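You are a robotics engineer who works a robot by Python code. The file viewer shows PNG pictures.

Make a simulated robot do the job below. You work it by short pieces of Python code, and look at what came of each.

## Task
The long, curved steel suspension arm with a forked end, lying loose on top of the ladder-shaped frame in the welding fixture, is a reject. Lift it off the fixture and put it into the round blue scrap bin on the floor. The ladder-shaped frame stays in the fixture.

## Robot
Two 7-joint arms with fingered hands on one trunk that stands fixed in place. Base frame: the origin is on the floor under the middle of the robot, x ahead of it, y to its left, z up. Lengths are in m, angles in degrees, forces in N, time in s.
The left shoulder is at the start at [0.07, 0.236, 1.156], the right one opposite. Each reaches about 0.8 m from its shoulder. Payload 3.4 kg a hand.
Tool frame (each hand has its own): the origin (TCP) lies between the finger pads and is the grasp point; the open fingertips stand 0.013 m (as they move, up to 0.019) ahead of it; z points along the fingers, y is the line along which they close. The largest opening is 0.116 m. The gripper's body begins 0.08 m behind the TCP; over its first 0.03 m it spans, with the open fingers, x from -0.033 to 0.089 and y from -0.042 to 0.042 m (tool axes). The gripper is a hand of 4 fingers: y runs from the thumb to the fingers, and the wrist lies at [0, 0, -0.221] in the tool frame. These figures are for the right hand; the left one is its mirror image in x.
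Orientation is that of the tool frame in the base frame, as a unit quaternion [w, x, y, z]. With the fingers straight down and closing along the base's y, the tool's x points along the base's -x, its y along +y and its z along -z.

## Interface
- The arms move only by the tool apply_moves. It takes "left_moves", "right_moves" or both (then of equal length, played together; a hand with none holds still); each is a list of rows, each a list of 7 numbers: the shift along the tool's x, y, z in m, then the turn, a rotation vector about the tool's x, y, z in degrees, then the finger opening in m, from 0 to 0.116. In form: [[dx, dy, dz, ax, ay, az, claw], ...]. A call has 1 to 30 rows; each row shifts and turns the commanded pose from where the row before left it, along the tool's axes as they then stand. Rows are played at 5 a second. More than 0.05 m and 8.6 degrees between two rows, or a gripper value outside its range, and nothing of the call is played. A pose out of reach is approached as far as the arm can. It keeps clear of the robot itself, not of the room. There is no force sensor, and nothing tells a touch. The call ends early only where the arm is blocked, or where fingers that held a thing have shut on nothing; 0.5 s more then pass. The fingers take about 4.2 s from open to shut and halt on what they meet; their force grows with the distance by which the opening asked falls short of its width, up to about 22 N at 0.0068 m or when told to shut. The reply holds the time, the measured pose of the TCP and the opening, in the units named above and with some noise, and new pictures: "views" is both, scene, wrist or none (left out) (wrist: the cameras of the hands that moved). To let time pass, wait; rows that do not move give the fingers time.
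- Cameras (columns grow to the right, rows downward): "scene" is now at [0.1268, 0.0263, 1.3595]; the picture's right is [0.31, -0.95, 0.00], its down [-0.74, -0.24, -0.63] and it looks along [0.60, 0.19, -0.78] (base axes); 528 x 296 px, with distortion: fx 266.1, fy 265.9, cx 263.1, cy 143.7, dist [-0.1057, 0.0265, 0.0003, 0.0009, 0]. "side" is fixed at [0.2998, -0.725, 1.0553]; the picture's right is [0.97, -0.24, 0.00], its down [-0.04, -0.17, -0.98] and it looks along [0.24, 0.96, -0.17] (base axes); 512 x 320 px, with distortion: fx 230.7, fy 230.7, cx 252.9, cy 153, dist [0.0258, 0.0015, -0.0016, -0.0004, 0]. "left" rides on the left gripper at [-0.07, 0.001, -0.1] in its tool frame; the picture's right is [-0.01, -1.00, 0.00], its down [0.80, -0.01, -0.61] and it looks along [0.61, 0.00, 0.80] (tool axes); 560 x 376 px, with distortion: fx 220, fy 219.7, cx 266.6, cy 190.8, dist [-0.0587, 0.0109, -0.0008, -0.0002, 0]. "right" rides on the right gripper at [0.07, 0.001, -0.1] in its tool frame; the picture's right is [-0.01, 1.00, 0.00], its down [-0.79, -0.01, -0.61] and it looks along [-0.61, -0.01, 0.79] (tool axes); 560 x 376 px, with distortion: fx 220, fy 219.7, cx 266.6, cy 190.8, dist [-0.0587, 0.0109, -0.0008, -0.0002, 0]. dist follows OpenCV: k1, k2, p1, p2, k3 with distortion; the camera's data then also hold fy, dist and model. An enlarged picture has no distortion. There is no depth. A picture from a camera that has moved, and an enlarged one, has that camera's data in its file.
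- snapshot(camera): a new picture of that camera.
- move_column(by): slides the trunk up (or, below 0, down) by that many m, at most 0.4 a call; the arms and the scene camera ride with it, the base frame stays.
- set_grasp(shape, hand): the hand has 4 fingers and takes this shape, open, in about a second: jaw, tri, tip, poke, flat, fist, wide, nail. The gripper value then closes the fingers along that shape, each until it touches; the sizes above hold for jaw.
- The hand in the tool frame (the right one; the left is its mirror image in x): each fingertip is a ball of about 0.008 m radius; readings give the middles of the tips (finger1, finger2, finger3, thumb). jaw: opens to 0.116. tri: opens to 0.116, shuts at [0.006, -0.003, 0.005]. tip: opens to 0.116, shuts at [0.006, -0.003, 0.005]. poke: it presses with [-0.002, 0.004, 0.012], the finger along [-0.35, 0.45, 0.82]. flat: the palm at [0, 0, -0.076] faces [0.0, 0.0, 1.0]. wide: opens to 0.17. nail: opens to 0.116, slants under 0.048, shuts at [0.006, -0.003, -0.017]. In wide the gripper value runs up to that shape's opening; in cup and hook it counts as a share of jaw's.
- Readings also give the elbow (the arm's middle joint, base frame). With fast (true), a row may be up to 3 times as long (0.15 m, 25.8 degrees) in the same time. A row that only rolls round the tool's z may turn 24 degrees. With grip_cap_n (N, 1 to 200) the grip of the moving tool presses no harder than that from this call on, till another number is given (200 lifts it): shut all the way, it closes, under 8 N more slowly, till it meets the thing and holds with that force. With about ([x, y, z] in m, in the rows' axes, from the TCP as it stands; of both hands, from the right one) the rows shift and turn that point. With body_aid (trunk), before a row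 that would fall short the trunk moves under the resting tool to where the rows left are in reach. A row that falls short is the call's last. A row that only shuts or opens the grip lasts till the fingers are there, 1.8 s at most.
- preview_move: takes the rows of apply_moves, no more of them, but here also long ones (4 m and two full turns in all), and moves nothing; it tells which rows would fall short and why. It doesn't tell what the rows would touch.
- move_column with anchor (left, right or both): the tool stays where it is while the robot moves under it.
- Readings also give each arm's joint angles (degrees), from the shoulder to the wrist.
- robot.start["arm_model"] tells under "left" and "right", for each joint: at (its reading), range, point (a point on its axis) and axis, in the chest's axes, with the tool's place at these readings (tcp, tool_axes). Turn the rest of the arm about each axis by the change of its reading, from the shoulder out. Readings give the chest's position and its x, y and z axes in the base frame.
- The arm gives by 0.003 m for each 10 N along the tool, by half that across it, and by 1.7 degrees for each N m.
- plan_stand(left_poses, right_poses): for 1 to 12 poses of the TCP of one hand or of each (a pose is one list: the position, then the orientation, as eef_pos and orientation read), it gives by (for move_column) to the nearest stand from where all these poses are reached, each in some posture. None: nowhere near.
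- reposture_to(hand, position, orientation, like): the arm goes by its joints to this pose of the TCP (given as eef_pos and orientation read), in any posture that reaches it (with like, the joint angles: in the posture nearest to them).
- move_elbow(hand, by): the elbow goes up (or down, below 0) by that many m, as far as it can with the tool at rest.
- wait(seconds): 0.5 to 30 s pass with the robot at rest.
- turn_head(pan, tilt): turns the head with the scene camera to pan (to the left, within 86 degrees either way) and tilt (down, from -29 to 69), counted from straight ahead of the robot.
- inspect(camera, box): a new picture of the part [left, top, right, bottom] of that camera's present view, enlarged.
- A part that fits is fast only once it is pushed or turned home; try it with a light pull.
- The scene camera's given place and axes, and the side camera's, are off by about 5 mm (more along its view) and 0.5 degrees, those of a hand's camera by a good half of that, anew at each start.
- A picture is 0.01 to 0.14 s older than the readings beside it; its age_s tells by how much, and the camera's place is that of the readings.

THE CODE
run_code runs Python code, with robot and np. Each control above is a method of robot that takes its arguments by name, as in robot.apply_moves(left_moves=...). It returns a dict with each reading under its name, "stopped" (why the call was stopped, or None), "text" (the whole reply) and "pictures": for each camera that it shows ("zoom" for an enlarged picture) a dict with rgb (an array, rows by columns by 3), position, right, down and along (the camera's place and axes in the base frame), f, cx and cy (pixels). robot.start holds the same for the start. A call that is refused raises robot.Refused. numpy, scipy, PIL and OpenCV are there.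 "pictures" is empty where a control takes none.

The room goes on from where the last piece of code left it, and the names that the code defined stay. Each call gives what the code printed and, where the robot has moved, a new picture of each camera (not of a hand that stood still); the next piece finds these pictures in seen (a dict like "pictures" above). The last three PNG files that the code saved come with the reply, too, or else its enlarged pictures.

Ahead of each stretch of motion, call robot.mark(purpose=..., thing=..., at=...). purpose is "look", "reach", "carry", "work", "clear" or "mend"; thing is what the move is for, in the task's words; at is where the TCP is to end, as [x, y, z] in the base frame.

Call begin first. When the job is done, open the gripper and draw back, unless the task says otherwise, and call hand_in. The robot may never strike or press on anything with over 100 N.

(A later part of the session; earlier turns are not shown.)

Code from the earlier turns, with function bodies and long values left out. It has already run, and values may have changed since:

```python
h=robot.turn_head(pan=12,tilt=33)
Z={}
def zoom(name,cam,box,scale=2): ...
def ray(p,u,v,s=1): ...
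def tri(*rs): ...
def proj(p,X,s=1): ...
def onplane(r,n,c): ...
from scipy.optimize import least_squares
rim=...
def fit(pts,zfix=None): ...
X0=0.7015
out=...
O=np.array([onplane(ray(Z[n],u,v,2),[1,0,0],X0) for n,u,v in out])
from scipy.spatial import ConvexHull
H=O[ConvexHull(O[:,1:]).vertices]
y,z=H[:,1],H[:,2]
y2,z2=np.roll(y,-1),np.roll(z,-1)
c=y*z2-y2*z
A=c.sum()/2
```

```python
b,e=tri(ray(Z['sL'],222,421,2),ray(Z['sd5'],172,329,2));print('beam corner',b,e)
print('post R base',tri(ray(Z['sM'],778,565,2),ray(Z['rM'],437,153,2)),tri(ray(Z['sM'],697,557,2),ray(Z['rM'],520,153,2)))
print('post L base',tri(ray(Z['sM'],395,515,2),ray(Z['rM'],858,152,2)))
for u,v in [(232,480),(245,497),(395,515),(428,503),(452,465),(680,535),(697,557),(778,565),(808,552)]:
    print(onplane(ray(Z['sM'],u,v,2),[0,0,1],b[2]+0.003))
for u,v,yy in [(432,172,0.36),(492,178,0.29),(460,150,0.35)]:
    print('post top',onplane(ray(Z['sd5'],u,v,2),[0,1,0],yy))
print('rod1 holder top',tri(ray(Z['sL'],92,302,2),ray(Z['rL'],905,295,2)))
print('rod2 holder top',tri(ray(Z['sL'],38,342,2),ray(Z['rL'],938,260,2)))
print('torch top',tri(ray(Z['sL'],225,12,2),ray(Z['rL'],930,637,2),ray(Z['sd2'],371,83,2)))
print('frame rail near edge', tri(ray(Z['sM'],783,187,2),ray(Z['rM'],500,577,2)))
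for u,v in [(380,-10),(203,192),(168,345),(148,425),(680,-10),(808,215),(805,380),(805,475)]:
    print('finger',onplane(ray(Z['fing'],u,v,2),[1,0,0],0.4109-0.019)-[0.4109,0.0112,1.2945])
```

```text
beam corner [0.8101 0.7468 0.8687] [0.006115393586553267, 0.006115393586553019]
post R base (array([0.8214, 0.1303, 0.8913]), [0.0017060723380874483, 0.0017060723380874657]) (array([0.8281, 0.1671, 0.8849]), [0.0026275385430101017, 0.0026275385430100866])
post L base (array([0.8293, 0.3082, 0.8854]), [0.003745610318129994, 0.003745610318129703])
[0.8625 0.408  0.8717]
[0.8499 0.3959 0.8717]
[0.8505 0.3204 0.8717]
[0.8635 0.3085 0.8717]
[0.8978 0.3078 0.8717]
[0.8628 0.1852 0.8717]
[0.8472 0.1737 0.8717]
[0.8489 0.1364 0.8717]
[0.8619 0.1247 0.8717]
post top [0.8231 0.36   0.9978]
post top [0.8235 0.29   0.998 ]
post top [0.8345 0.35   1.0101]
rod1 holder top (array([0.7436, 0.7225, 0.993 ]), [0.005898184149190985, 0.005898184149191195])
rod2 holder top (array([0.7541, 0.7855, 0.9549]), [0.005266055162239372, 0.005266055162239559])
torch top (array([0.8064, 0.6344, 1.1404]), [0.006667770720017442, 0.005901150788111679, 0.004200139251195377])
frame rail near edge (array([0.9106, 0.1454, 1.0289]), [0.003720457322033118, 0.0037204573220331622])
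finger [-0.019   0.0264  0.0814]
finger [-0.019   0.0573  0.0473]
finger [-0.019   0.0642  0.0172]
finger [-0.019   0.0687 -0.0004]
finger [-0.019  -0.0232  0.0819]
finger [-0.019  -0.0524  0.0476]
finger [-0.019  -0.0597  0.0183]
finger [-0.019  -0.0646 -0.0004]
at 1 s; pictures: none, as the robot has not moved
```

```python
from scipy.spatial.transform import Rotation as Rot, Slerp
AM=robot.start['arm_model']
def q2R(q): return Rot.from_quat([q[1],q[2],q[3],q[0]]).as_matrix()
def R2q(R):
    q=Rot.from_matrix(R).as_quat();return [q[3],q[0],q[1],q[2]]
def rv(a,deg):
    a=np.array(a,float);a=a/np.linalg.norm(a);t=np.radians(deg)
    K=np.array([[0,-a[2],a[1]],[a[2],0,-a[0]],[-a[1],a[0],0]])
    return np.eye(3)+np.sin(t)*K+(1-np.cos(t))*K@K
def fk(q,chest,hand='left'):
    m=AM[hand];R=np.eye(3);t=np.zeros(3);pts=[];axs=[]
    for i in range(7):
        p=np.array(m['point'][i]);pts.append(R@p+t+chest);axs.append(R@np.array(m['axis'][i]))
        Ri=rv(m['axis'][i],q[i]-m['at'][i]);t=t+R@(p-Ri@p);R=R@Ri
    return R@np.array(m['tcp'])+t+chest,R@np.array(m['tool_axes']).T,np.array(pts),np.array(axs)
ch0=np.array([0.003,0.0017,1.157])
rng=np.array(AM['left']['range'])
def ik(p,R,chest,q0,w=1e-4,qref=None):
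    qref=np.array(q0 if qref is None else qref,float)
    def res(q):
        a,B,_,_=fk(q,chest)
        return np.r_[a-p,0.3*Rot.from_matrix(B@R.T).as_rotvec(),w*np.radians(q-qref)*10]
    s=least_squares(res,np.clip(q0,rng[:,0]+1.1,rng[:,1]-1.1),bounds=(rng[:,0]+1,rng[:,1]-1),x_scale=50)
    return s.x,np.linalg.norm(s.fun[:6])
q0=np.array(AM['left']['at'])
p0=np.array(h['left_eef_pos']);R0=q2R(h['left_orientation'])
RgA=np.array([[0,1,0],[0,0,1],[1,0,0]],float).T   # camera toward -y
RgB=np.array([[0,-1,0],[0,0,-1],[1,0,0]],float).T
for nm,Rg in(('A',RgA),('B',RgB)):
    q=q0.copy();sl=Slerp([0,1],Rot.from_matrix([R0,Rg]))
    for s in np.linspace(0,1,11)[1:]:
        q,e=ik(p0+(np.array([0.64,0.213,1.06])-p0)*s,sl(s).as_matrix(),ch0,q)
        print(nm,round(s,1),q.round(0),round(e,4),fk(q,ch0)[2][3])
```

```text
A 0.1 [ 22. 128.   4. 100. -56. 103. -88.] 0.0 [0.0348 0.4509 1.3252]
A 0.2 [ 21. 127.   7. 110. -62.  93. -86.] 0.0 [0.0379 0.4521 1.3243]
A 0.3 [ 18. 127.   9. 118. -70.  82. -83.] 0.0 [0.0456 0.4511 1.3269]
A 0.4 [ 13. 128.  12. 125. -81.  72. -78.] 0.0 [0.0588 0.4465 1.334 ]
A 0.5 [  6. 131.  14. 131. -95.  63. -71.] 0.0 [0.0803 0.4379 1.344 ]
A 0.6 [  -5.  134.   17.  134. -115.   59.  -60.] 0.0 [0.1135 0.4278 1.3499]
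A 0.7 [ -17.  136.   20.  134. -136.   59.  -49.] 0.0 [0.1562 0.417  1.3461]
A 0.8 [ -30.  140.   22.  130. -156.   62.  -42.] 0.0 [0.2013 0.402  1.3337]
A 0.9 [ -40.  146.   27.  123. -163.   65.  -42.] 0.0243 [0.2407 0.3778 1.3209]
A 1.0 [ -49.  146.   36.  115. -163.   62.  -56.] 0.0712 [0.2633 0.3745 1.2968]
B 0.1 [ 22. 125.   1.  93. -47. 103. -78.] 0.0 [0.0368 0.4586 1.3152]
B 0.2 [ 26. 122.  -2.  99. -46.  92. -68.] 0.0 [0.0349 0.4691 1.2987]
B 0.3 [ 30. 119.  -8. 105. -46.  79. -58.] 0.0 [0.0318 0.4777 1.2826]
B 0.4 [ 33. 117. -14. 112. -48.  63. -49.] 0.0 [0.0291 0.4823 1.2724]
B 0.5 [ 32. 117. -19. 119. -53.  45. -39.] 0.0 [0.0318 0.4833 1.2711]
B 0.6 [ 21. 122. -17. 125. -59.  21. -24.] 0.0 [0.0468 0.4716 1.2971]
B 0.7 [  0. 140. -12. 129. -42. -12. -24.] 0.0 [0.0977 0.4143 1.3651]
B 0.8 [-16. 146.  -3. 129. -24. -35. -30.] 0.0 [0.1619 0.3898 1.3665]
B 0.9 [-34. 146.  10. 124. -13. -53. -35.] 0.0 [0.2234 0.3846 1.3316]
B 1.0 [-55. 146.  28. 114.  -9. -67. -39.] 0.0 [0.2759 0.379  1.2721]
at 1 s; pictures: none, as the robot has not moved
```

```python
def allik(p,R,chest,n=60,seed=0):
    g=np.random.default_rng(seed);S=[]
    for i in range(n):
        qs=rng[:,0]+g.random(7)*(rng[:,1]-rng[:,0])
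        q,e=ik(p,R,chest,qs,w=1e-5)
        if e<1e-3:S.append(q)
    return S
def margin(q): return np.minimum(q-rng[:,0],rng[:,1]-q).min()
for nm,Rg in(('A',RgA),('B',RgB)):
    S=allik(np.array([0.76,0.213,1.06]),Rg,ch0,40)
    S.sort(key=lambda q:(q[5]>0,fk(q,ch0)[2][3][2]))
    for q in S: print(nm,q.round(0),fk(q,ch0)[2][3].round(2),round(margin(q)))
def rows_from(poses,p,R,grips):
    rows=[]
    for (pn,Rn),g in zip(poses,grips):
        rows.append([*map(float,R.T@(pn-p)),*map(float,np.degrees(Rot.from_matrix(R.T@Rn).as_rotvec())),float(g)]);p,R=pn,Rn
    return rows
for nm,Rg in(('A',RgA),('B',RgB)):
    sl=Slerp([0,1],Rot.from_matrix([R0,Rg]))
    poses=[(p0+(np.array([0.64,0.213,1.06])-p0)*s,sl(s).as_matrix()) for s in np.linspace(0,1,21)[1:]]
    pv=robot.preview_move(left_moves=rows_from(poses,p0,R0,[0.116]*20));print(nm,pv)
```

```text
A [ 38. -20.  18.  80.   6. -26. -32.] [0.25 0.15 0.97] 3
A [ 43.  22. -32.  80. -18. -31.  53.] [0.27 0.33 0.99] 45
A [ 44.  24. -34.  80. -19. -32.  55.] [0.27 0.33 0.99] 47
A [ 51.  31. -48.  80. -20. -35.  71.] [0.27 0.36 1.02] 54
A [ 70.  39. -78.  80. -19. -40.  95.] [0.29 0.39 1.08] 62
A [ 72.  39. -81.  80. -19. -41.  97.] [0.29 0.39 1.09] 62
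A [ 77.  40. -88.  80. -18. -42. 102.] [0.29 0.39 1.11] 59
A [ 83.  39. -97.  80. -17. -43. 108.] [0.3  0.39 1.13] 50
A [ 102.   33. -126.   80.  -12.  -47.  129.] [0.31 0.37 1.19] 21
A [  41.   19.  -26.   80.  163.   30. -134.] [0.26 0.31 0.98] 1
A [  45.   25.  -36.   80.  161.   32. -122.] [0.27 0.34 0.99] 3
A [ 63.  37. -67.  80. 160.  38. -93.] [0.28 0.38 1.06] 4
A [ 83.  40. -97.  80. 163.  43. -72.] [0.3  0.39 1.13] 1
A [ 83.  40. -97.  80. 163.  43. -72.] [0.3  0.39 1.13] 1
A [ 83.  40. -97.  80. 163.  43. -72.] [0.3  0.39 1.13] 1
B [ 36.  -9.   6.  80.  -1. -26. 171.] [0.25 0.2  0.96] 1
B [ 36.  -9.   6.  80.  -1. -26. 171.] [0.25 0.2  0.96] 1
B [ 39. -22.  21.  80.   8. -27. 143.] [0.25 0.14 0.97] 1
B [ 39. -22.  21.  80.   8. -27. 143.] [0.25 0.14 0.97] 1
B [  43.   23.  -32.   80.  -18.  -32. -127.] [0.27 0.33 0.99] 45
B [  43.   23.  -32.   80.  -18.  -32. -126.] [0.27 0.33 0.99] 46
B [  57.   35.  -58.   80.  -20.  -37. -100.] [0.28 0.37 1.04] 58
B [ 81.  40. -95.  80. -17. -43. -73.] [0.3  0.39 1.12] 52
B [ 106.   30. -134.   80.  -11.  -48.  -46.] [0.31 0.36 1.21] 13
B [ 41.  19. -26.  80. 163.  30.  46.] [0.26 0.31 0.98] 1
B [ 41.  19. -26.  80. 163.  30.  46.] [0.26 0.31 0.98] 1
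B [ 54.  33. -53.  80. 160.  36.  76.] [0.28 0.37 1.03] 4
B [ 59.  36. -61.  80. 160.  37.  82.] [0.28 0.38 1.05] 4
B [ 72.  39. -81.  80. 161.  41.  98.] [0.29 0.39 1.09] 3
B [ 83.  40. -97.  80. 163.  43. 108.] [0.3  0.39 1.13] 1
A {'stopped': None, 'text': 'left hand would fall short: row 18, 19, 20 (row 18: joint 2, 5 at its end (1 is at the shoulder); short by 0.021 m and 6.0 degrees; another posture of the arm reaches the last pose; with body_aid the robot looks for a place from which the rows are in reach)\nleft fingertips at the last pose, as now bent (base frame): [[0.645, 0.193, 1.126], [0.644, 0.231, 1.126], [0.645, 0.232, 0.994], [0.645, 0.194, 0.994]]', 'left hand would fall short': 'row 18, 19, 20 (row 18: joint 2, 5 at its end (1 is at the shoulder); short by 0.021 m and 6.0 degrees; another posture of the arm reaches the last pose; with body_aid the robot looks for a place from which the rows are in reach)', 'left fingertips at the last pose, as now bent (base frame)': [[0.645, 0.193, 1.126], [0.644, 0.231, 1.126], [0.645, 0.232, 0.994], [0.645, 0.194, 0.994]], 'pictures': {}}
B {'stopped': None, 'text': 'every row is in reach\nleft fingertips at the last pose, as now bent (base frame): [[0.644, 0.231, 0.994], [0.644, 0.193, 0.994], [0.644, 0.193, 1.126], [0.644, 0.231, 1.126]]', 'every row is in reach': '', 'left fingertips at the last pose, as now bent (base frame)': [[0.644, 0.231, 0.994], [0.644, 0.193, 0.994], [0.644, 0.193, 1.126], [0.644, 0.231, 1.126]], 'pictures': {}}
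at 1 s; pictures: scene, side
```

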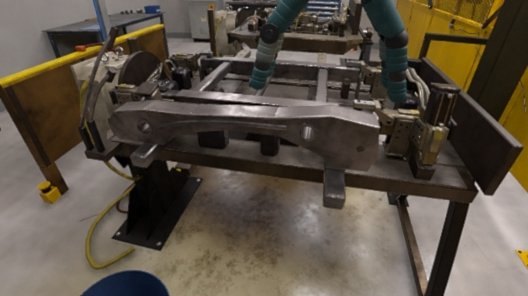

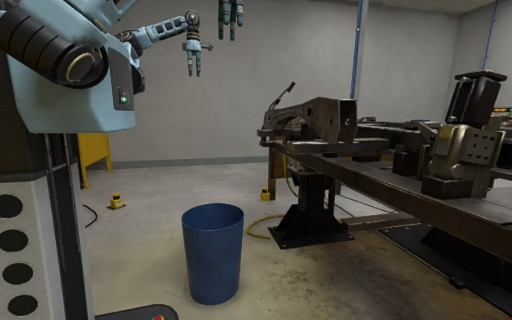

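```python
BC=np.array([0.389,0.561]);BR=0.177;BH=0.465;BRb=0.146
def bin_dist(X):
    X=np.atleast_2d(X);r_=np.linalg.norm(X[:,:2]-BC,axis=1);z_=X[:,2]
    a=np.array([BRb,0]);d=np.array([BR-BRb,BH]);t=np.clip(((r_-a[0])*d[0]+z_*d[1])/(d@d),0,1)
    return np.hypot(r_-a[0]-t*d[0],z_-t*d[1])
ang=np.linspace(0,2*np.pi,180);RIM=np.c_[BC[0]+BR*np.cos(ang),BC[1]+BR*np.sin(ang),np.full(180,BH)]
def seg(a,b,n=25): return a+(b-a)*np.linspace(0,1,n)[:,None]
OUT=np.array([[-0.1285,1.092],[-0.017,1.108],[0.114,1.089],[0.336,1.075],[0.477,1.075],[0.580,1.059],[0.611,1.022],[0.606,0.972],[0.436,0.967],[0.367,1.016],[0.238,1.040],[0.102,1.040],[-0.0615,0.965],[-0.128,0.965],[-0.143,1.0134]])
def densify(O,n=8): return np.vstack([seg(O[i],O[(i+1)%len(O)],n)[:-1] for i in range(len(O))])
OD=densify(OUT)
PART=np.vstack([np.c_[np.full(len(OD),x),OD] for x in(0.7005,0.7615)])
def bin_pose(psi,th,pg,Rg,rb=-0.125,side=0,zb=0.005):
    # part rotation: +y end down, far face toward psi, leaning th
    Rp=rv([0,0,1],psi)@rv([0,1,0],th)@rv([1,0,0],-90+side)
    Q=(PART-pg)@Rp.T
    ref=Rp@(np.array([0.7005,0.609,1.005])-pg)
    u=rv([0,0,1],psi)@[1,0,0]
    p=np.r_[BC+rb*u[:2]-ref[:2],zb-Q[:,2].min()]
    return p,Rp@Rg,Q+p
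def elbow_circle(S,W,sw):
    d=W-S;D=np.linalg.norm(d);n=d/D;a=(0.275**2-0.305**2+D*D)/(2*D);r_=np.sqrt(max(0.275**2-a*a,0))
    dn=np.array([0,0,-1.])+n*n[2];dn/=np.linalg.norm(dn);o=np.cross(n,dn)
    return S+n*a+r_*(np.cos(np.radians(sw))*dn+np.sin(np.radians(sw))*o),D
pg=np.array([0.762,0.213,1.0605])
for psi in(-20,0,20,45,70,90,110):
    p,R,Q=bin_pose(psi,26,pg,RgB);W=p-0.221*R[:,2]
    print('psi',psi,'tcp',p,'W',W,'part clr',bin_dist(Q).min().round(3),'wrist',bin_dist(W).round(3))
    for zs in(0.75,0.8,0.85,0.88):
        S=np.array([0.071,0.236,zs]);o=[]
        for sw in(0,45,90,135,180):
            E,D=elbow_circle(S,W,sw);o.append(bin_dist(seg(W,E,60)).min())
        print('   ',zs,round(D,3),np.round(o,3))
```

```text
psi -20 tcp [0.5056 0.5776 0.3625] W [0.3189 0.6456 0.4594] part clr 0.004 wrist [0.067]
    0.75 0.56 [0.046 0.048 0.06  0.067 0.067]
    0.8 0.588 [0.067 0.067 0.067 0.067 0.067]
    0.85 0.618 [0.067 0.067 0.067 0.067 0.067]
    0.88 0.637 [0.067 0.067 0.067 0.067 0.067]
psi 0 tcp [0.4929 0.6165 0.3625] W [0.2942 0.6165 0.4594] part clr 0.004 wrist [0.067]
    0.75 0.528 [0.019 0.024 0.042 0.058 0.067]
    0.8 0.557 [0.045 0.044 0.052 0.062 0.067]
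    0.85 0.589 [0.066 0.066 0.066 0.066 0.066]
    0.88 0.61 [0.067 0.067 0.067 0.067 0.067]
psi 20 tcp [0.4676 0.6487 0.3625] W [0.281  0.5807 0.4594] part clr 0.004 wrist [0.067]
    0.75 0.497 [0.006 0.014 0.033 0.053 0.065]
    0.8 0.528 [0.025 0.027 0.04  0.055 0.065]
    0.85 0.562 [0.045 0.043 0.049 0.057 0.064]
    0.88 0.583 [0.059 0.059 0.059 0.059 0.059]
psi 45 tcp [0.4232 0.6737 0.3625] W [0.2827 0.5332 0.4594] part clr 0.004 wrist [0.067]
    0.75 0.467 [0.001 0.009 0.03  0.052 0.064]
    0.8 0.499 [0.014 0.019 0.036 0.054 0.064]
    0.85 0.535 [0.028 0.03  0.042 0.055 0.063]
    0.88 0.557 [0.037 0.038 0.046 0.055 0.061]
psi 70 tcp [0.3724 0.6776 0.3625] W [0.3044 0.4909 0.4594] part clr 0.004 wrist [0.067]
    0.75 0.452 [0.    0.008 0.034 0.058 0.064]
    0.8 0.485 [0.01  0.018 0.039 0.058 0.064]
    0.85 0.522 [0.022 0.028 0.044 0.058 0.063]
    0.88 0.544 [0.031 0.035 0.046 0.057 0.061]
psi 90 tcp [0.3335 0.6649 0.3625] W [0.3335 0.4662 0.4594] part clr 0.004 wrist [0.067]
    0.75 0.454 [0.002 0.01  0.042 0.063 0.064]
    0.8 0.488 [0.011 0.021 0.047 0.063 0.064]
    0.85 0.524 [0.023 0.032 0.05  0.062 0.063]
    0.88 0.547 [0.032 0.038 0.051 0.06  0.061]
psi 110 tcp [0.3013 0.6396 0.3625] W [0.3693 0.453  0.4594] part clr 0.004 wrist [0.067]
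    0.75 0.47 [0.002 0.015 0.055 0.067 0.064]
    0.8 0.502 [0.014 0.029 0.058 0.066 0.064]
    0.85 0.537 [0.029 0.041 0.059 0.065 0.063]
    0.88 0.559 [0.039 0.047 0.058 0.062 0.061]
at 1 s; pictures: none, as the robot has not moved
```

```python
beta=12
Rg=rv([0,0,1],beta)@RgB
gc=np.array([0.7315,0.212,1.0605])
pg=gc+Rg[:,2]*0.028
ppre=pg-Rg[:,2]*0.16
qpre,e=ik(ppre,Rg,ch0,[40,50,-55,115,-20,-50,-90]);print(qpre,e,fk(qpre,ch0)[2][3])
for s in np.linspace(0,1,11):
    a,B,pts,_=fk(q0+(qpre-q0)*s,ch0);print(round(s,1),a,'W',pts[5],'E',pts[3])
for sd_ in(6,-6):
    print(sd_,rv([1,0,0],-90+sd_)@np.array([0,0.005,0.05]))
for psi in(20,35,50,70):
    p,R,Q=bin_pose(psi,26,pg,Rg,side=6);W=p-0.221*R[:,2]
    print('psi',psi,'tcp',p,'W',W,'part clr',bin_dist(Q).min().round(3),'wrist',bin_dist(W).round(3))
    for zs in(0.8,0.85,0.88):
        S=np.array([0.071,0.236,zs]);o=[]
        for sw in(0,45,90,135,180):
            E,D=elbow_circle(S,W,sw);o.append(bin_dist(seg(W,E,60)).min())
        q,e=ik(p,R,np.array([0.003,0.0017,zs]),[10,50,-40,50,0,0,0])
        print('   ',zs,round(D,3),np.round(o,3),q.round(0),round(e,4))
```

```text
[  43.3135   41.1264  -58.2689  118.9018  -27.7807  -76.7729 -103.2884] 3.651233855513801e-06 [0.2345 0.3977 1.007 ]
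0.0 [0.3089 0.4625 1.243 ] W [0.3083 0.462  1.4644] E [0.0352 0.4473 1.3298]
0.1 [0.3814 0.4503 1.1949] W [0.3265 0.4945 1.4048] E [0.0432 0.4729 1.2943]
0.2 [0.4497 0.4243 1.1643] W [0.3474 0.5091 1.3414] E [0.0552 0.492  1.2564]
0.3 [0.5099 0.3924 1.1497] W [0.3696 0.5056 1.2782] E [0.0709 0.5043 1.2172]
0.4 [0.5597 0.3609 1.1457] W [0.3911 0.4844 1.2189] E [0.0901 0.5094 1.1782]
0.5 [0.5981 0.3329 1.1454] W [0.4097 0.4473 1.1665] E [0.112  0.5073 1.1405]
0.6 [0.6249 0.3079 1.1423] W [0.4231 0.3969 1.1235] E [0.1361 0.4979 1.1053]
0.7 [0.6399 0.2832 1.132 ] W [0.4289 0.3368 1.0914] E [0.1613 0.4816 1.0736]
0.8 [0.6421 0.2553 1.1133] W [0.4254 0.2709 1.0707] E [0.1868 0.459  1.0463]
0.9 [0.6301 0.2222 1.0881] W [0.4112 0.2034 1.0608] E [0.2116 0.4308 1.024 ]
1.0 [0.6024 0.1846 1.0605] W [0.3858 0.1385 1.0605] E [0.2345 0.3977 1.007 ]
6 [0.     0.0502 0.0003]
-6 [ 0.      0.0492 -0.0102]
psi 20 tcp [0.4786 0.6088 0.3614] W [0.3165 0.5447 0.4973] part clr 0.018 wrist [0.108]
    0.8 0.497 [0.048 0.058 0.082 0.102 0.108] [ -5.  70. -31.  73. -10. -11.  -1.] 0.0
    0.85 0.529 [0.067 0.073 0.089 0.103 0.108] [  0.  57. -28.  60. -14.  -5.  -9.] 0.0
    0.88 0.55 [0.078 0.082 0.093 0.103 0.107] [  4.  49. -24.  49. -16.   0. -16.] 0.0
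psi 35 tcp [0.4632 0.6304 0.3614] W [0.3232 0.5265 0.4973] part clr 0.018 wrist [0.108]
    0.8 0.49 [0.046 0.057 0.083 0.103 0.108] [ -1.  70. -35.  76.  -5. -27.   5.] 0.0
    0.85 0.522 [0.063 0.071 0.089 0.103 0.107] [  1.  58. -32.  63. -14. -21.   3.] 0.0
    0.88 0.543 [0.074 0.079 0.092 0.103 0.107] [  4.  50. -28.  53. -21. -16.   2.] 0.0
psi 50 tcp [0.4427 0.6472 0.3614] W [0.3343 0.5107 0.4973] part clr 0.018 wrist [0.108]
    0.8 0.486 [0.045 0.057 0.085 0.105 0.108] [  1.  69. -36.  77.   1. -41.   8.] 0.0
    0.85 0.519 [0.062 0.071 0.091 0.105 0.107] [  4.  57. -35.  64.  -8. -35.   7.] 0.0
    0.88 0.54 [0.072 0.079 0.094 0.105 0.107] [  7.  51. -35.  54. -14. -31.   9.] 0.0
psi 70 tcp [0.41   0.6604 0.3614] W [0.3549 0.495  0.4973] part clr 0.018 wrist [0.108]
    0.8 0.489 [0.046 0.06  0.091 0.107 0.108] [  4.  64. -34.  76.   6. -59.  12.] 0.0
    0.85 0.522 [0.063 0.074 0.096 0.107 0.107] [  7.  54. -34.  63.  -2. -52.  12.] 0.0
    0.88 0.542 [0.074 0.082 0.098 0.107 0.107] [ 11.  48. -35.  53.  -7. -48.  13.] 0.0
at 1 s; pictures: none, as the robot has not moved
```

```python
ppre=pg-Rg[:,2]*0.175
qpre,e=ik(ppre,Rg,ch0,[40,50,-55,115,-20,-50,-90]);print(qpre,e)
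HB=np.array([[x,y,z] for x in(-0.033,0.033) for y in(-0.074,0.074) for z in(-0.05,0.015)]+[[-0.095,0,-0.09]])
mx=max((fk(q0+(qpre-q0)*s,ch0)[0]+HB@fk(q0+(qpre-q0)*s,ch0)[1].T)[:,0].max() for s in np.linspace(0,1,41));print('max x',mx)
assert mx<0.68
def show(r):
    print('stopped',r['stopped']);print('\n'.join(l for l in r['text'].split('\n') if not l.startswith('right_')))
robot.mark(purpose='reach',thing='suspension arm',at=[float(v) for v in pg])
a1=robot.reposture_to(hand='left',position=[float(v) for v in ppre],orientation=[float(v) for v in R2q(Rg)],like=[float(v) for v in qpre]);show(a1);print(ppre,R2q(Rg))
```

```text
[  42.1068   41.6974  -58.5506  121.9422  -28.6541  -78.9326 -103.6706] 3.899908800395784e-06
max x 0.6717157109403131
stopped None
t: 5.5
left_eef_pos: [0.5872, 0.1821, 1.0604]
left_orientation: [-0.548, 0.551, -0.445, 0.445]
left_width: 0.1159
left_shape: jaw
left_fingertips: [[-0.0192, 0.0667, 0.005], [0.0194, 0.0659, 0.0043], [0.0197, -0.0667, 0.0047], [-0.0188, -0.0659, 0.005]]
left_joint angles: [73.4, 47.9, -91.0, 122.4, -16.9, -87.4, -84.7]
left_elbow: [0.267, 0.4187, 1.0967]
trunk travel left (down, up): [-0.663, 0.277]
chest position: [0.0026, 0.001, 1.1546]
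chest axes: [[1.0, 0.0, -0.0026], [0.0, 1.0, -0.0009], [0.0026, 0.0009, 1.0]]
head pan, tilt: [12.1, 32.9]
[0.5877 0.1814 1.0605] [np.float64(-0.5495251793179634), np.float64(0.5495251793179633), np.float64(-0.44499671605030994), np.float64(0.44499671605030994)]
at 6 s; pictures: scene, left, side
```

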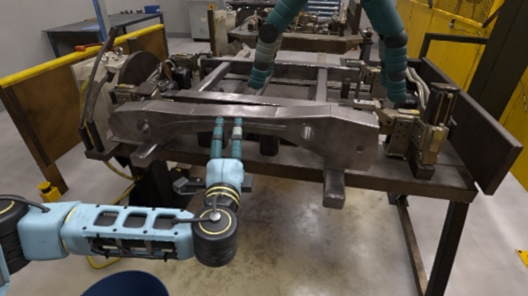

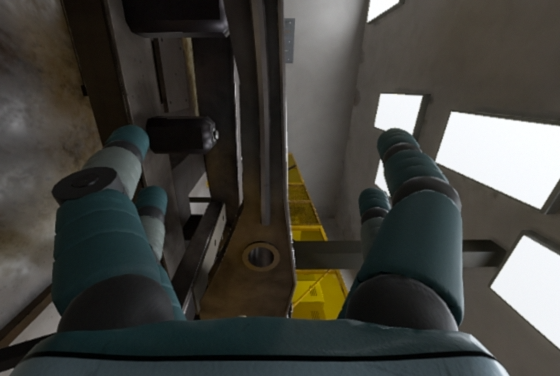

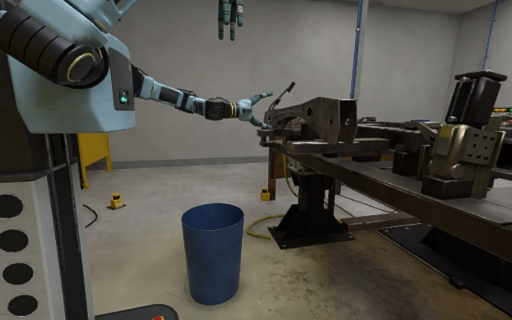

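```python
zoom('w1','left',[200,0,340,130]);zoom('w2','left',[190,180,340,320]);zoom('h1','side',[200,80,310,140])
```

```text
w1 (375, 560, 3) {'f': 595.6, 'cx': 270.1, 'cy': 540.7}
w2 (375, 560, 3) {'f': 573.7, 'cx': 284.1, 'cy': 28.3}
h1 (320, 512, 3) {'f': 1075.6, 'cx': 246.0, 'cy': 359.5}
at 6 s; pictures: w1.png, w2.png, h1.png
```

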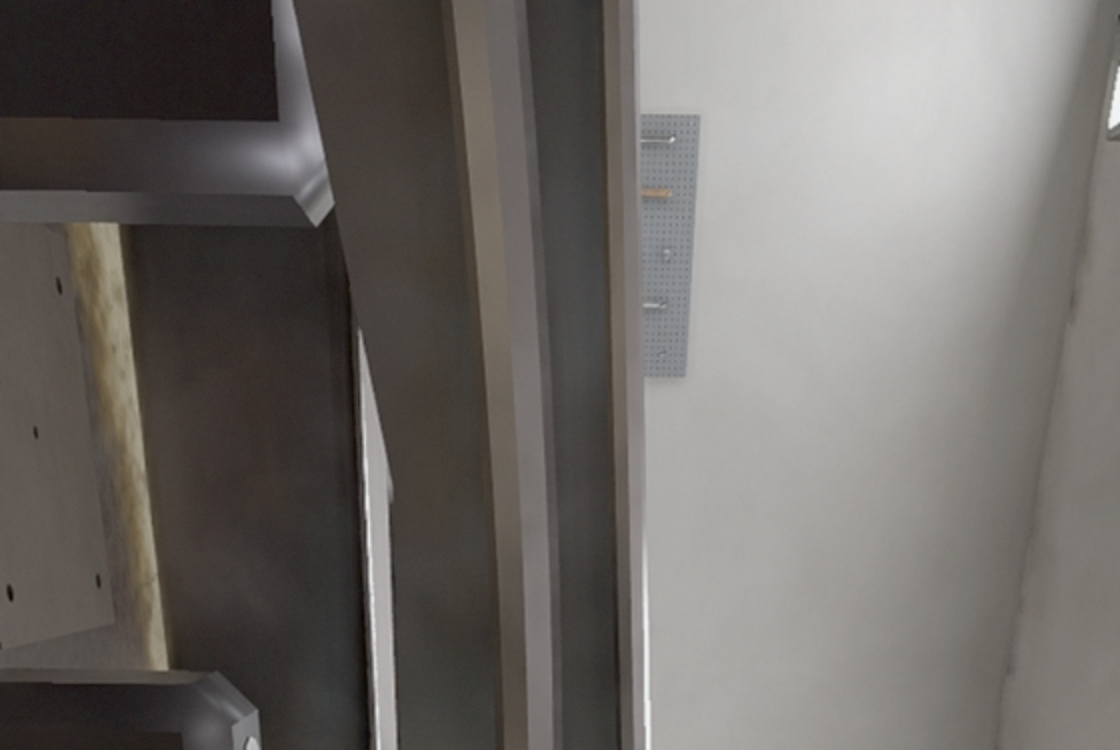

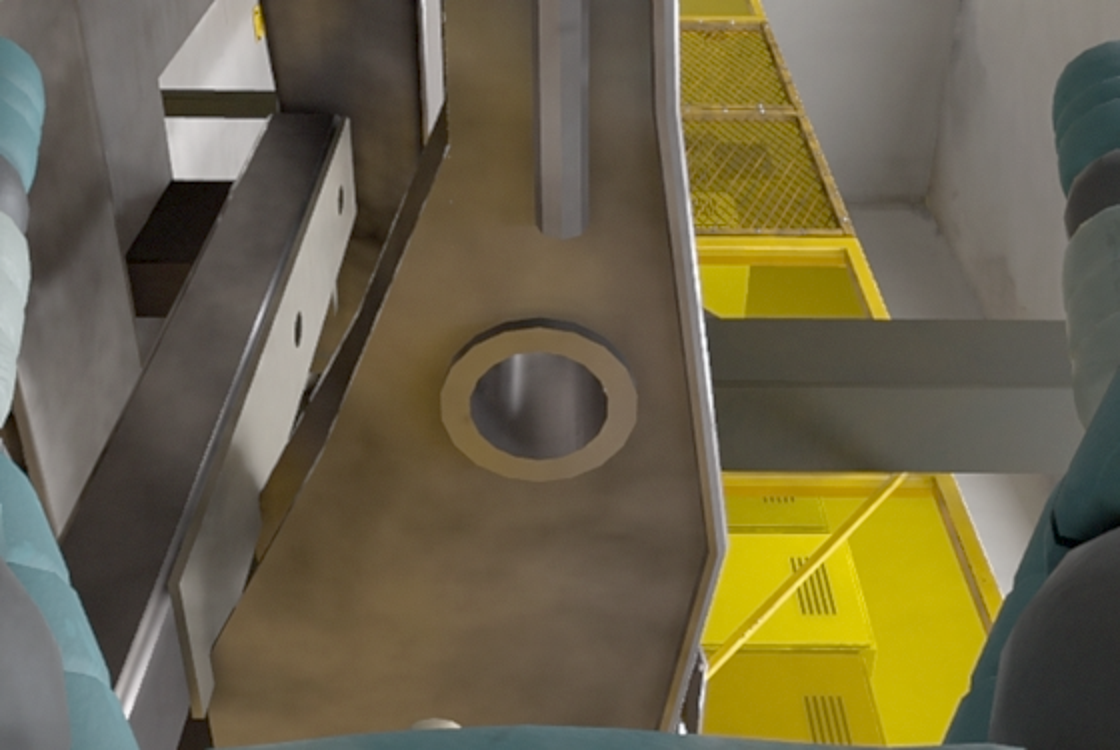

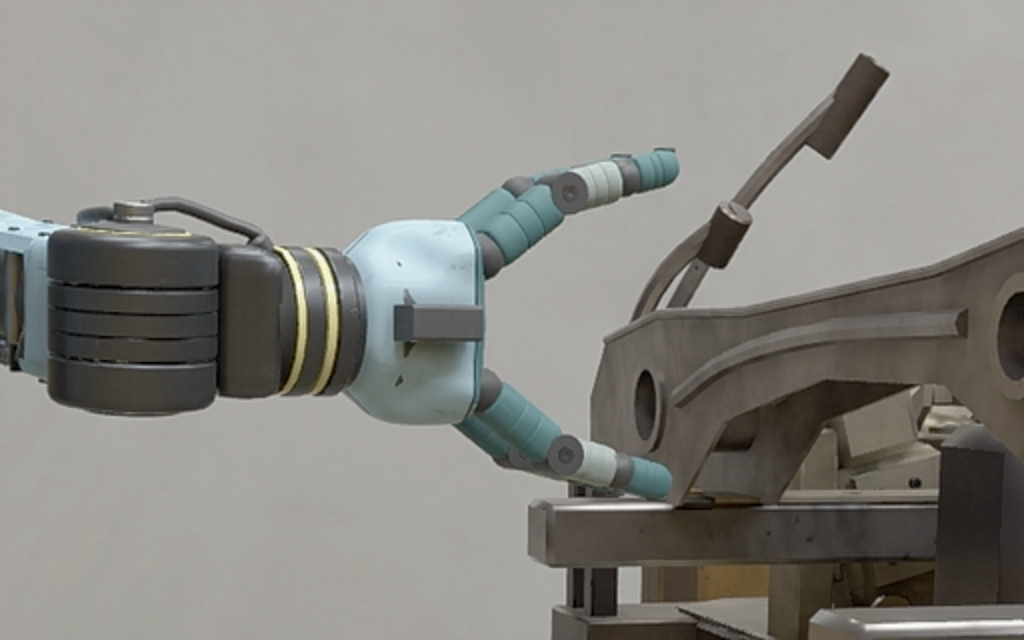

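```python
zoom('h2','scene',[185,95,285,175])
pc=np.array(a1['left_eef_pos']);Rc=q2R(a1['left_orientation'])
T1=pc+np.array(a1['left_fingertips'])@Rc.T
print(proj(Z['h1'],T1,2));print(proj(Z['h2'],T1,2));print(proj(seen['left'],T1))
print('hole',tri(ray(Z['w2'],539,405,2),ray(Z['sd2'],763,252,2)),tri(ray(Z['w2'],539,405,2),ray(Z['rM'],221,247,2)))
print('kink',tri(ray(Z['w1'],393,490,2),ray(Z['sd2'],493,314,2)))
for n,u,v in[('w1',393,490),('w1',397,745),('w1',645,490),('w1',651,745),('w2',446,20),('w2',680,20)]:
    print(onplane(ray(Z[n],u,v,2),[1,0,0],0.7005))
```

```text
h2 (296, 528, 3) {'f': 972.1, 'cx': 368.5, 'cy': 180.4}
[[614.6349 480.3565]
 [656.8996 483.4232]
 [662.7162 167.8729]
 [618.5397 176.274 ]]
[[468.7773 588.4636]
 [591.5152 587.8037]
 [572.0424 214.3319]
 [433.1757 216.5468]]
[[136.1503 145.7358]
 [158.4471 203.5744]
 [372.5484 204.4601]
 [392.5856 147.9591]]
hole (array([0.6953, 0.0314, 1.0563]), [0.0009357726556202646, 0.0009357726556202086]) (array([0.6985, 0.0305, 1.0565]), [0.0019058406182952817, 0.0019058406182953654])
kink (array([0.7001, 0.2327, 1.0363]), [0.0004584718178944566, 0.0004584718178943717])
[0.7005 0.2327 1.0358]
[0.7005 0.1911 1.0348]
[0.7005 0.2332 1.078 ]
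[0.7005 0.1915 1.0811]
[0.7005 0.1317 1.0357]
[0.7005 0.1322 1.0852]
at 6 s; pictures: h2.png
```

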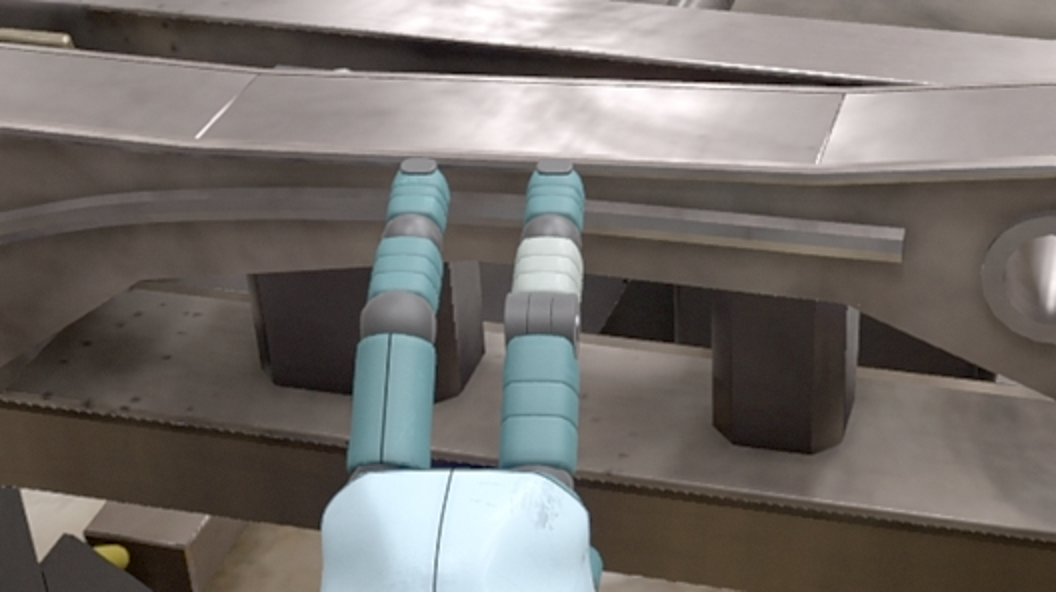

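```python
gc=np.array([0.730,0.211,1.058]);pg=gc+Rg[:,2]*0.028
PART=PART+np.array([-0.001,-0.003,-0.003])
cmd=[ppre.copy(),Rg.copy()]
def ease(n): 
    s=np.linspace(0,1,n+1)[1:];return 0.5-0.5*np.cos(np.pi*s)
def play(poses,grips,views='none',**kw):
    if np.isscalar(grips):grips=[grips]*len(poses)
    rows=rows_from(poses,cmd[0],cmd[1],grips)
    r_=robot.apply_moves(left_moves=rows,views=views,**kw)
    cmd[0],cmd[1]=poses[-1][0].copy(),poses[-1][1].copy()
    show(r_)
    print('err pos',np.array(r_['left_eef_pos'])-cmd[0],'rot',np.degrees(Rot.from_matrix(q2R(r_['left_orientation'])@cmd[1].T).as_rotvec()))
    return r_
def line(p,R,n):
    sl=Slerp([0,1],Rot.from_matrix([cmd[1],R]));return [(cmd[0]+(p-cmd[0])*s,sl(min(s,1)).as_matrix()) for s in ease(n)]
robot.mark(purpose='reach',thing='suspension arm',at=[float(v) for v in pg])
a2=play(line(pg-Rg[:,2]*0.06,Rg,8),np.linspace(0.116,0.068,9)[1:])
zoom('h3','side',[240,95,320,135]);zoom('w3','left',[80,60,480,340])
```

```text
stopped None
t: 7.7
left_eef_pos: [0.6986, 0.205, 1.0581]
left_orientation: [-0.548, 0.551, -0.445, 0.445]
left_width: 0.0635
left_shape: jaw
left_fingertips: [[-0.0188, 0.0387, 0.0053], [0.0186, 0.0384, 0.0052], [0.0186, -0.0389, 0.005], [-0.0188, -0.0397, 0.0056]]
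left_joint angles: [76.2, 40.6, -89.4, 96.5, -14.3, -68.6, -82.3]
left_elbow: [0.2917, 0.3924, 1.1054]
left joints allow a turn about the tool's z of: [130.0, -300.0]
trunk travel left (down, up): [-0.663, 0.277]
chest position: [0.0029, 0.0009, 1.155]
chest axes: [[1.0, 0.0, -0.0029], [0.0, 1.0, -0.0009], [0.0029, 0.0009, 1.0]]
head pan, tilt: [12.1, 32.9]
err pos [-0.0001  0.0007  0.0001] rot [-0.1889  0.153  -0.003 ]
h3 (320, 512, 3) {'f': 1478.7, 'cx': 82.7, 'cy': 402.8}
w3 (375, 560, 3) {'f': 275.3, 'cx': 260.7, 'cy': 174.3}
at 8 s; pictures: scene, left, side, h3.png, w3.png
```

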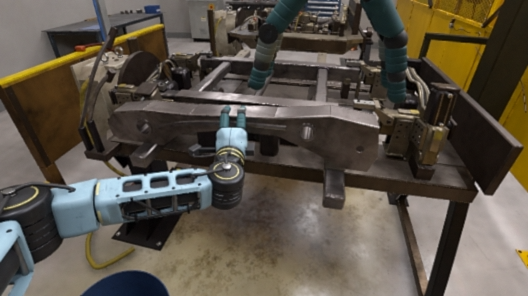

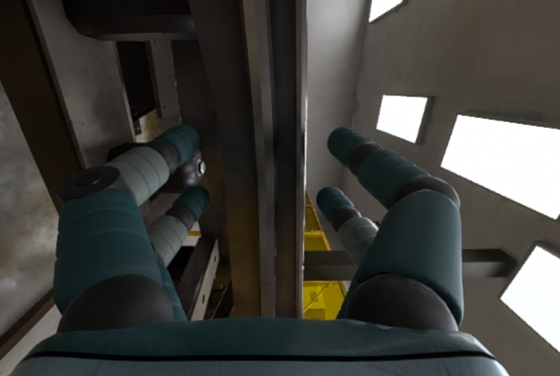

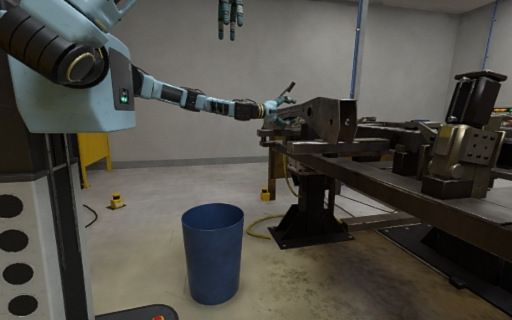

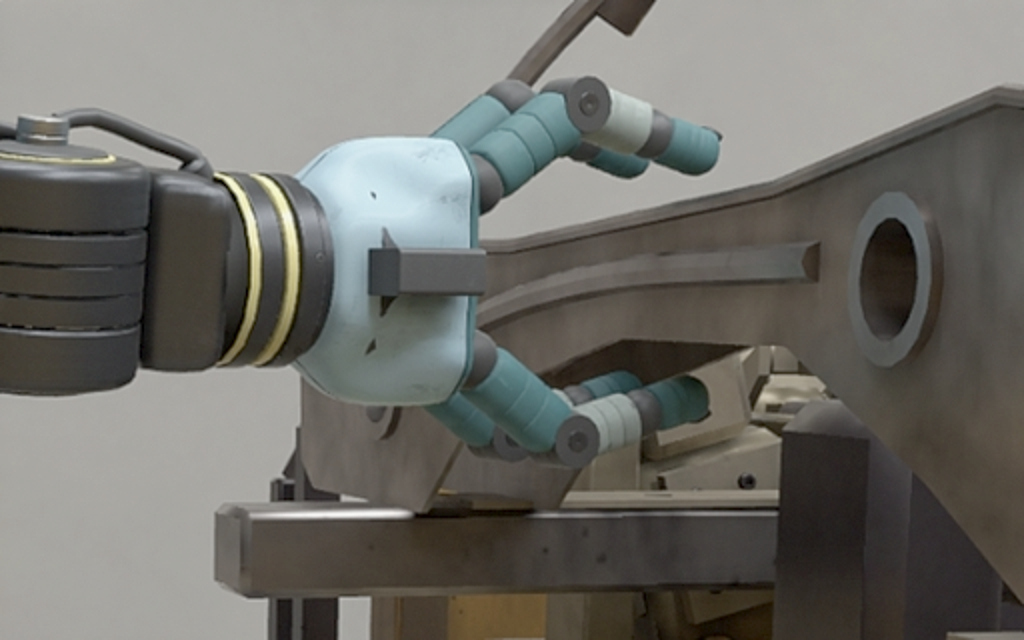

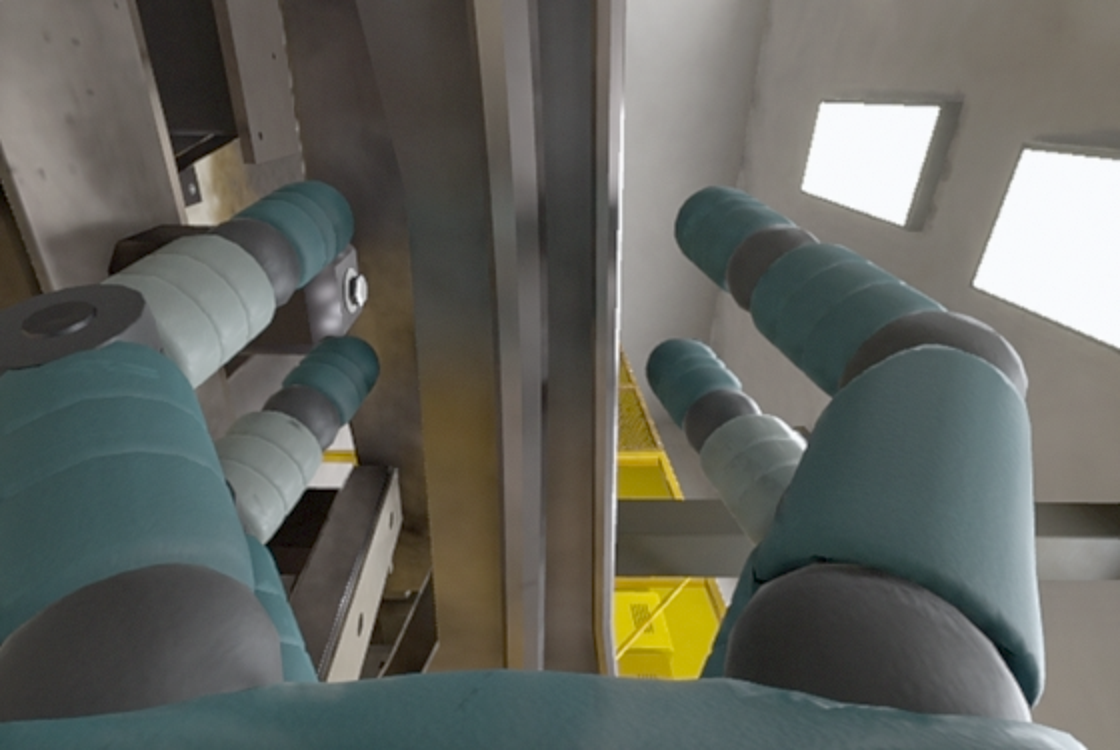

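```python
for x in(0.696,0.700,0.704):
    print(x)
    for n,u,v in[('w1',393,490),('w1',397,745),('w1',645,490),('w1',651,745),('w3',406,215),('w3',417,370),('w3',622,215),('w3',619,370),('w3',432,580),('w3',615,580)]:
        print('  ',n,onplane(ray(Z[n],u,v,2),[1,0,0],x))
pc=np.array(a2['left_eef_pos']);Rc=q2R(a2['left_orientation'])
T2=pc+np.array(a2['left_fingertips'])@Rc.T
print(proj(Z['w3'],T2,2),proj(Z['h3'],T2,2))
for u,v in[(478,187),(588,103),(655,135),(695,150),(474,358),(577,440),(643,412),(686,400)]:
    X=onplane(ray(Z['h3'],u,v,2),Rc[:,0],Rc[:,0]@pc+0.019);print(Rc.T@(X-pc))
```

```text
0.696
   w1 [0.696  0.2327 1.0363]
   w1 [0.696  0.1918 1.0353]
   w1 [0.696  0.2331 1.0777]
   w1 [0.696  0.1923 1.0807]
   w3 [0.696  0.2295 1.0354]
   w3 [0.696  0.1954 1.0351]
   w3 [0.696  0.2299 1.0776]
   w3 [0.696  0.1958 1.08  ]
   w3 [0.696  0.131  1.0346]
   w3 [0.696  0.1314 1.0844]
0.7
   w1 [0.7    0.2327 1.0359]
   w1 [0.7    0.1912 1.0349]
   w1 [0.7    0.2332 1.078 ]
   w1 [0.7    0.1916 1.0811]
   w3 [0.7    0.2287 1.0346]
   w3 [0.7    0.1933 1.0343]
   w3 [0.7    0.2291 1.0784]
   w3 [0.7    0.1937 1.0808]
   w3 [0.7    0.1265 1.0338]
   w3 [0.7    0.127  1.0854]
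0.704
   w1 [0.704  0.2328 1.0355]
   w1 [0.704  0.1905 1.0344]
   w1 [0.704  0.2332 1.0783]
   w1 [0.704  0.1909 1.0815]
   w3 [0.704  0.2278 1.0338]
   w3 [0.704  0.1912 1.0335]
   w3 [0.704  0.2283 1.0791]
   w3 [0.704  0.1916 1.0816]
   w3 [0.704  0.1221 1.0329]
   w3 [0.704  0.1225 1.0864]
[[333.2601 235.5987]
 [364.739  375.3728]
 [677.8738 377.2616]
 [713.5216 237.2298]] [[628.4814 392.4631]
 [693.7087 394.8728]
 [700.8196 155.1726]
 [635.8168 157.4163]]
[ 0.019  -0.0273 -0.0799]
[ 0.019  -0.0541 -0.0395]
[ 0.019  -0.0449 -0.0134]
[ 0.019  -0.0405  0.0024]
[ 0.019   0.0257 -0.0802]
[ 0.019   0.0523 -0.0405]
[ 0.019   0.0437 -0.015 ]
[0.019 0.04  0.002]
at 8 s; pictures: none, as the robot has not moved
```

```python
gc=np.array([0.730,0.211,1.0573]);pg=gc+Rg[:,2]*0.031
robot.mark(purpose='reach',thing='suspension arm',at=[float(v) for v in pg])
ps=line(pg,Rg,7)
a3=play(ps+[ps[-1]]*3,[0.068]*7+[0.0]*3)
zoom('h4','side',[255,90,335,140]);zoom('w4','left',[80,60,480,340]);zoom('s4','scene',[185,85,285,160])
```

```text
stopped None
t: 12.1
left_eef_pos: [0.7646, 0.2176, 1.0597]
left_orientation: [-0.543, 0.55, -0.448, 0.449]
left_width: 0.0321
left_shape: jaw
left_fingertips: [[-0.0199, 0.0215, 0.0031], [0.0185, 0.0162, 0.0034], [0.0191, -0.0196, 0.0021], [-0.0186, -0.0232, 0.0029]]
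left_joint angles: [77.4, 33.8, -87.9, 77.8, -13.7, -55.9, -81.2]
left_elbow: [0.3075, 0.3639, 1.1065]
left joints allow a turn about the tool's z of: [130.0, -300.0]
trunk travel left (down, up): [-0.663, 0.277]
chest position: [0.0067, 0.0009, 1.1561]
chest axes: [[1.0, -0.0002, -0.0046], [0.0002, 1.0, -0.0007], [0.0046, 0.0007, 1.0]]
head pan, tilt: [12.1, 32.9]
err pos [0.0043 0.0002 0.0024] rot [-0.4919  0.294  -0.7499]
h4 (320, 512, 3) {'f': 1480.2, 'cx': -13.5, 'cy': 402.8}
w4 (375, 560, 3) {'f': 275.3, 'cx': 260.7, 'cy': 174.3}
s4 (296, 528, 3) {'f': 1034.8, 'cx': 375.2, 'cy': 231.9}
at 12 s; pictures: scene, left, side, h4.png, w4.png, s4.png
```

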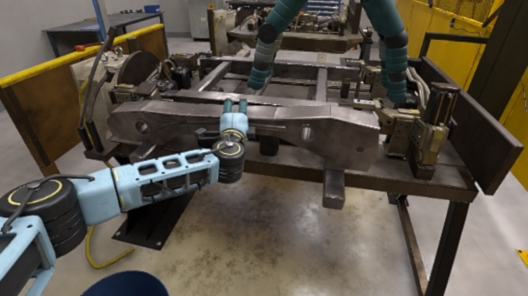

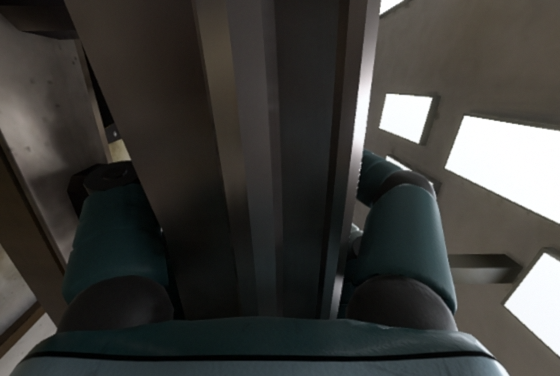

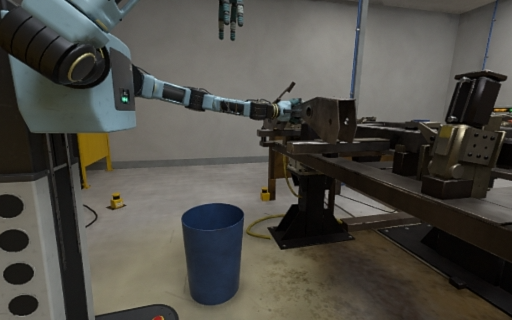

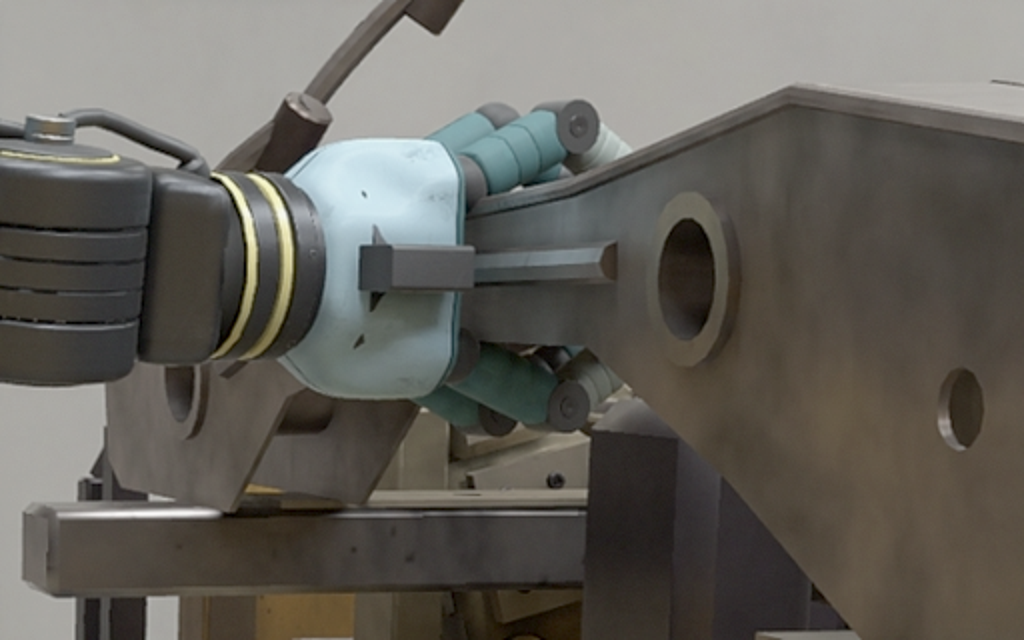

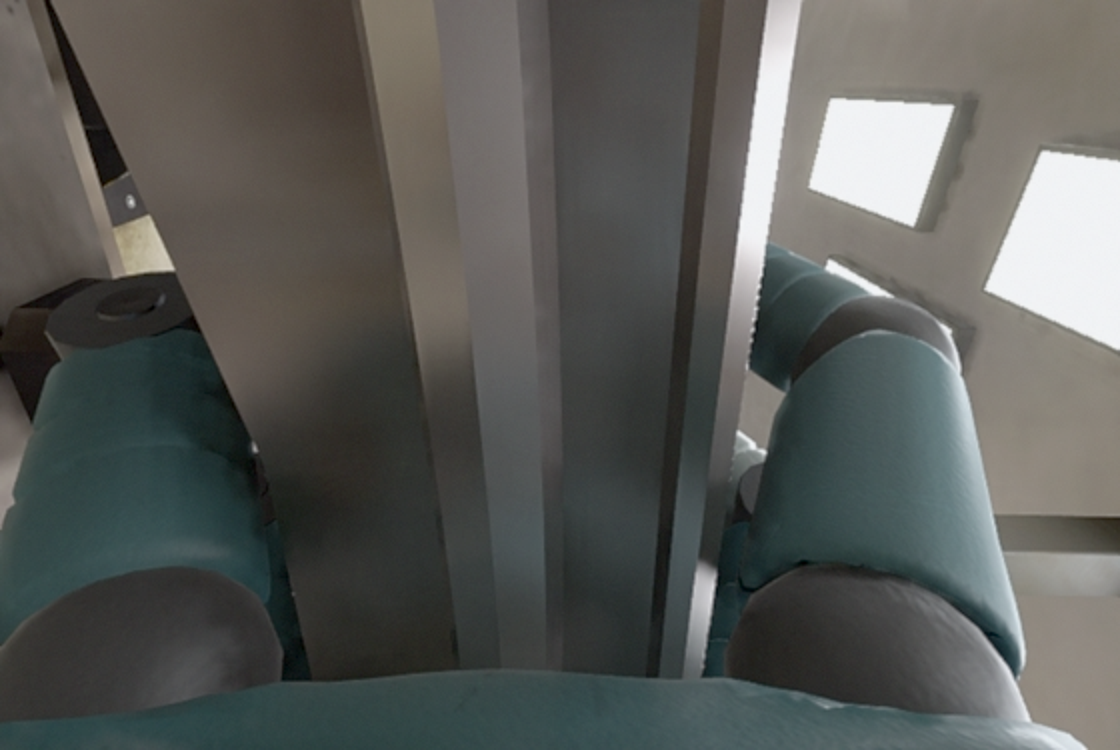

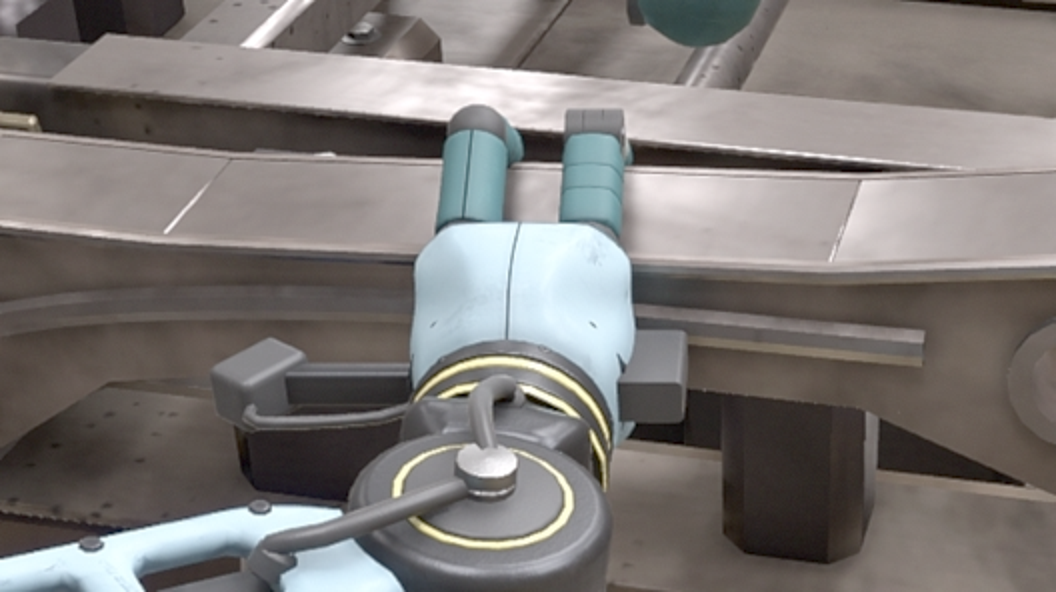

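```python
robot.mark(purpose='carry',thing='suspension arm',at=[0.463,0.63,0.365])
a4=play(line(pg+np.array([-0.003,0,0.04]),Rg,8),0.0)
zoom('h5','side',[250,75,380,165]);zoom('w5','left',[80,60,480,340]);zoom('s5','scene',[90,50,410,210])
```

```text
stopped None
t: 14.3
left_eef_pos: [0.7606, 0.2178, 1.0947]
left_orientation: [-0.546, 0.552, -0.442, 0.449]
left_width: 0.0295
left_shape: jaw
left_fingertips: [[-0.0189, 0.023, 0.0042], [0.0185, 0.0162, 0.0034], [0.0194, -0.0185, 0.0016], [-0.0191, -0.0169, 0.0025]]
left_joint angles: [80.4, 35.4, -86.1, 82.3, -9.8, -58.8, -85.9]
left_elbow: [0.3092, 0.3707, 1.1168]
left joints allow a turn about the tool's z of: [120.0, -290.0]
trunk travel left (down, up): [-0.663, 0.277]
chest position: [0.0076, 0.0026, 1.1565]
chest axes: [[1.0, 0.0, -0.0086], [0.0, 1.0, -0.0025], [0.0086, 0.0025, 1.0]]
head pan, tilt: [12.1, 32.9]
err pos [ 0.0033  0.0004 -0.0026] rot [-0.7349 -0.1349 -0.117 ]
h5 (320, 512, 3) {'f': 823.6, 'cx': 35.7, 'cy': 277.0}
w5 (375, 560, 3) {'f': 275.3, 'cx': 260.7, 'cy': 174.3}
s5 (296, 528, 3) {'f': 416.9, 'cx': 287.6, 'cy': 171.2}
at 14 s; pictures: scene, left, side, h5.png, w5.png, s5.png
```

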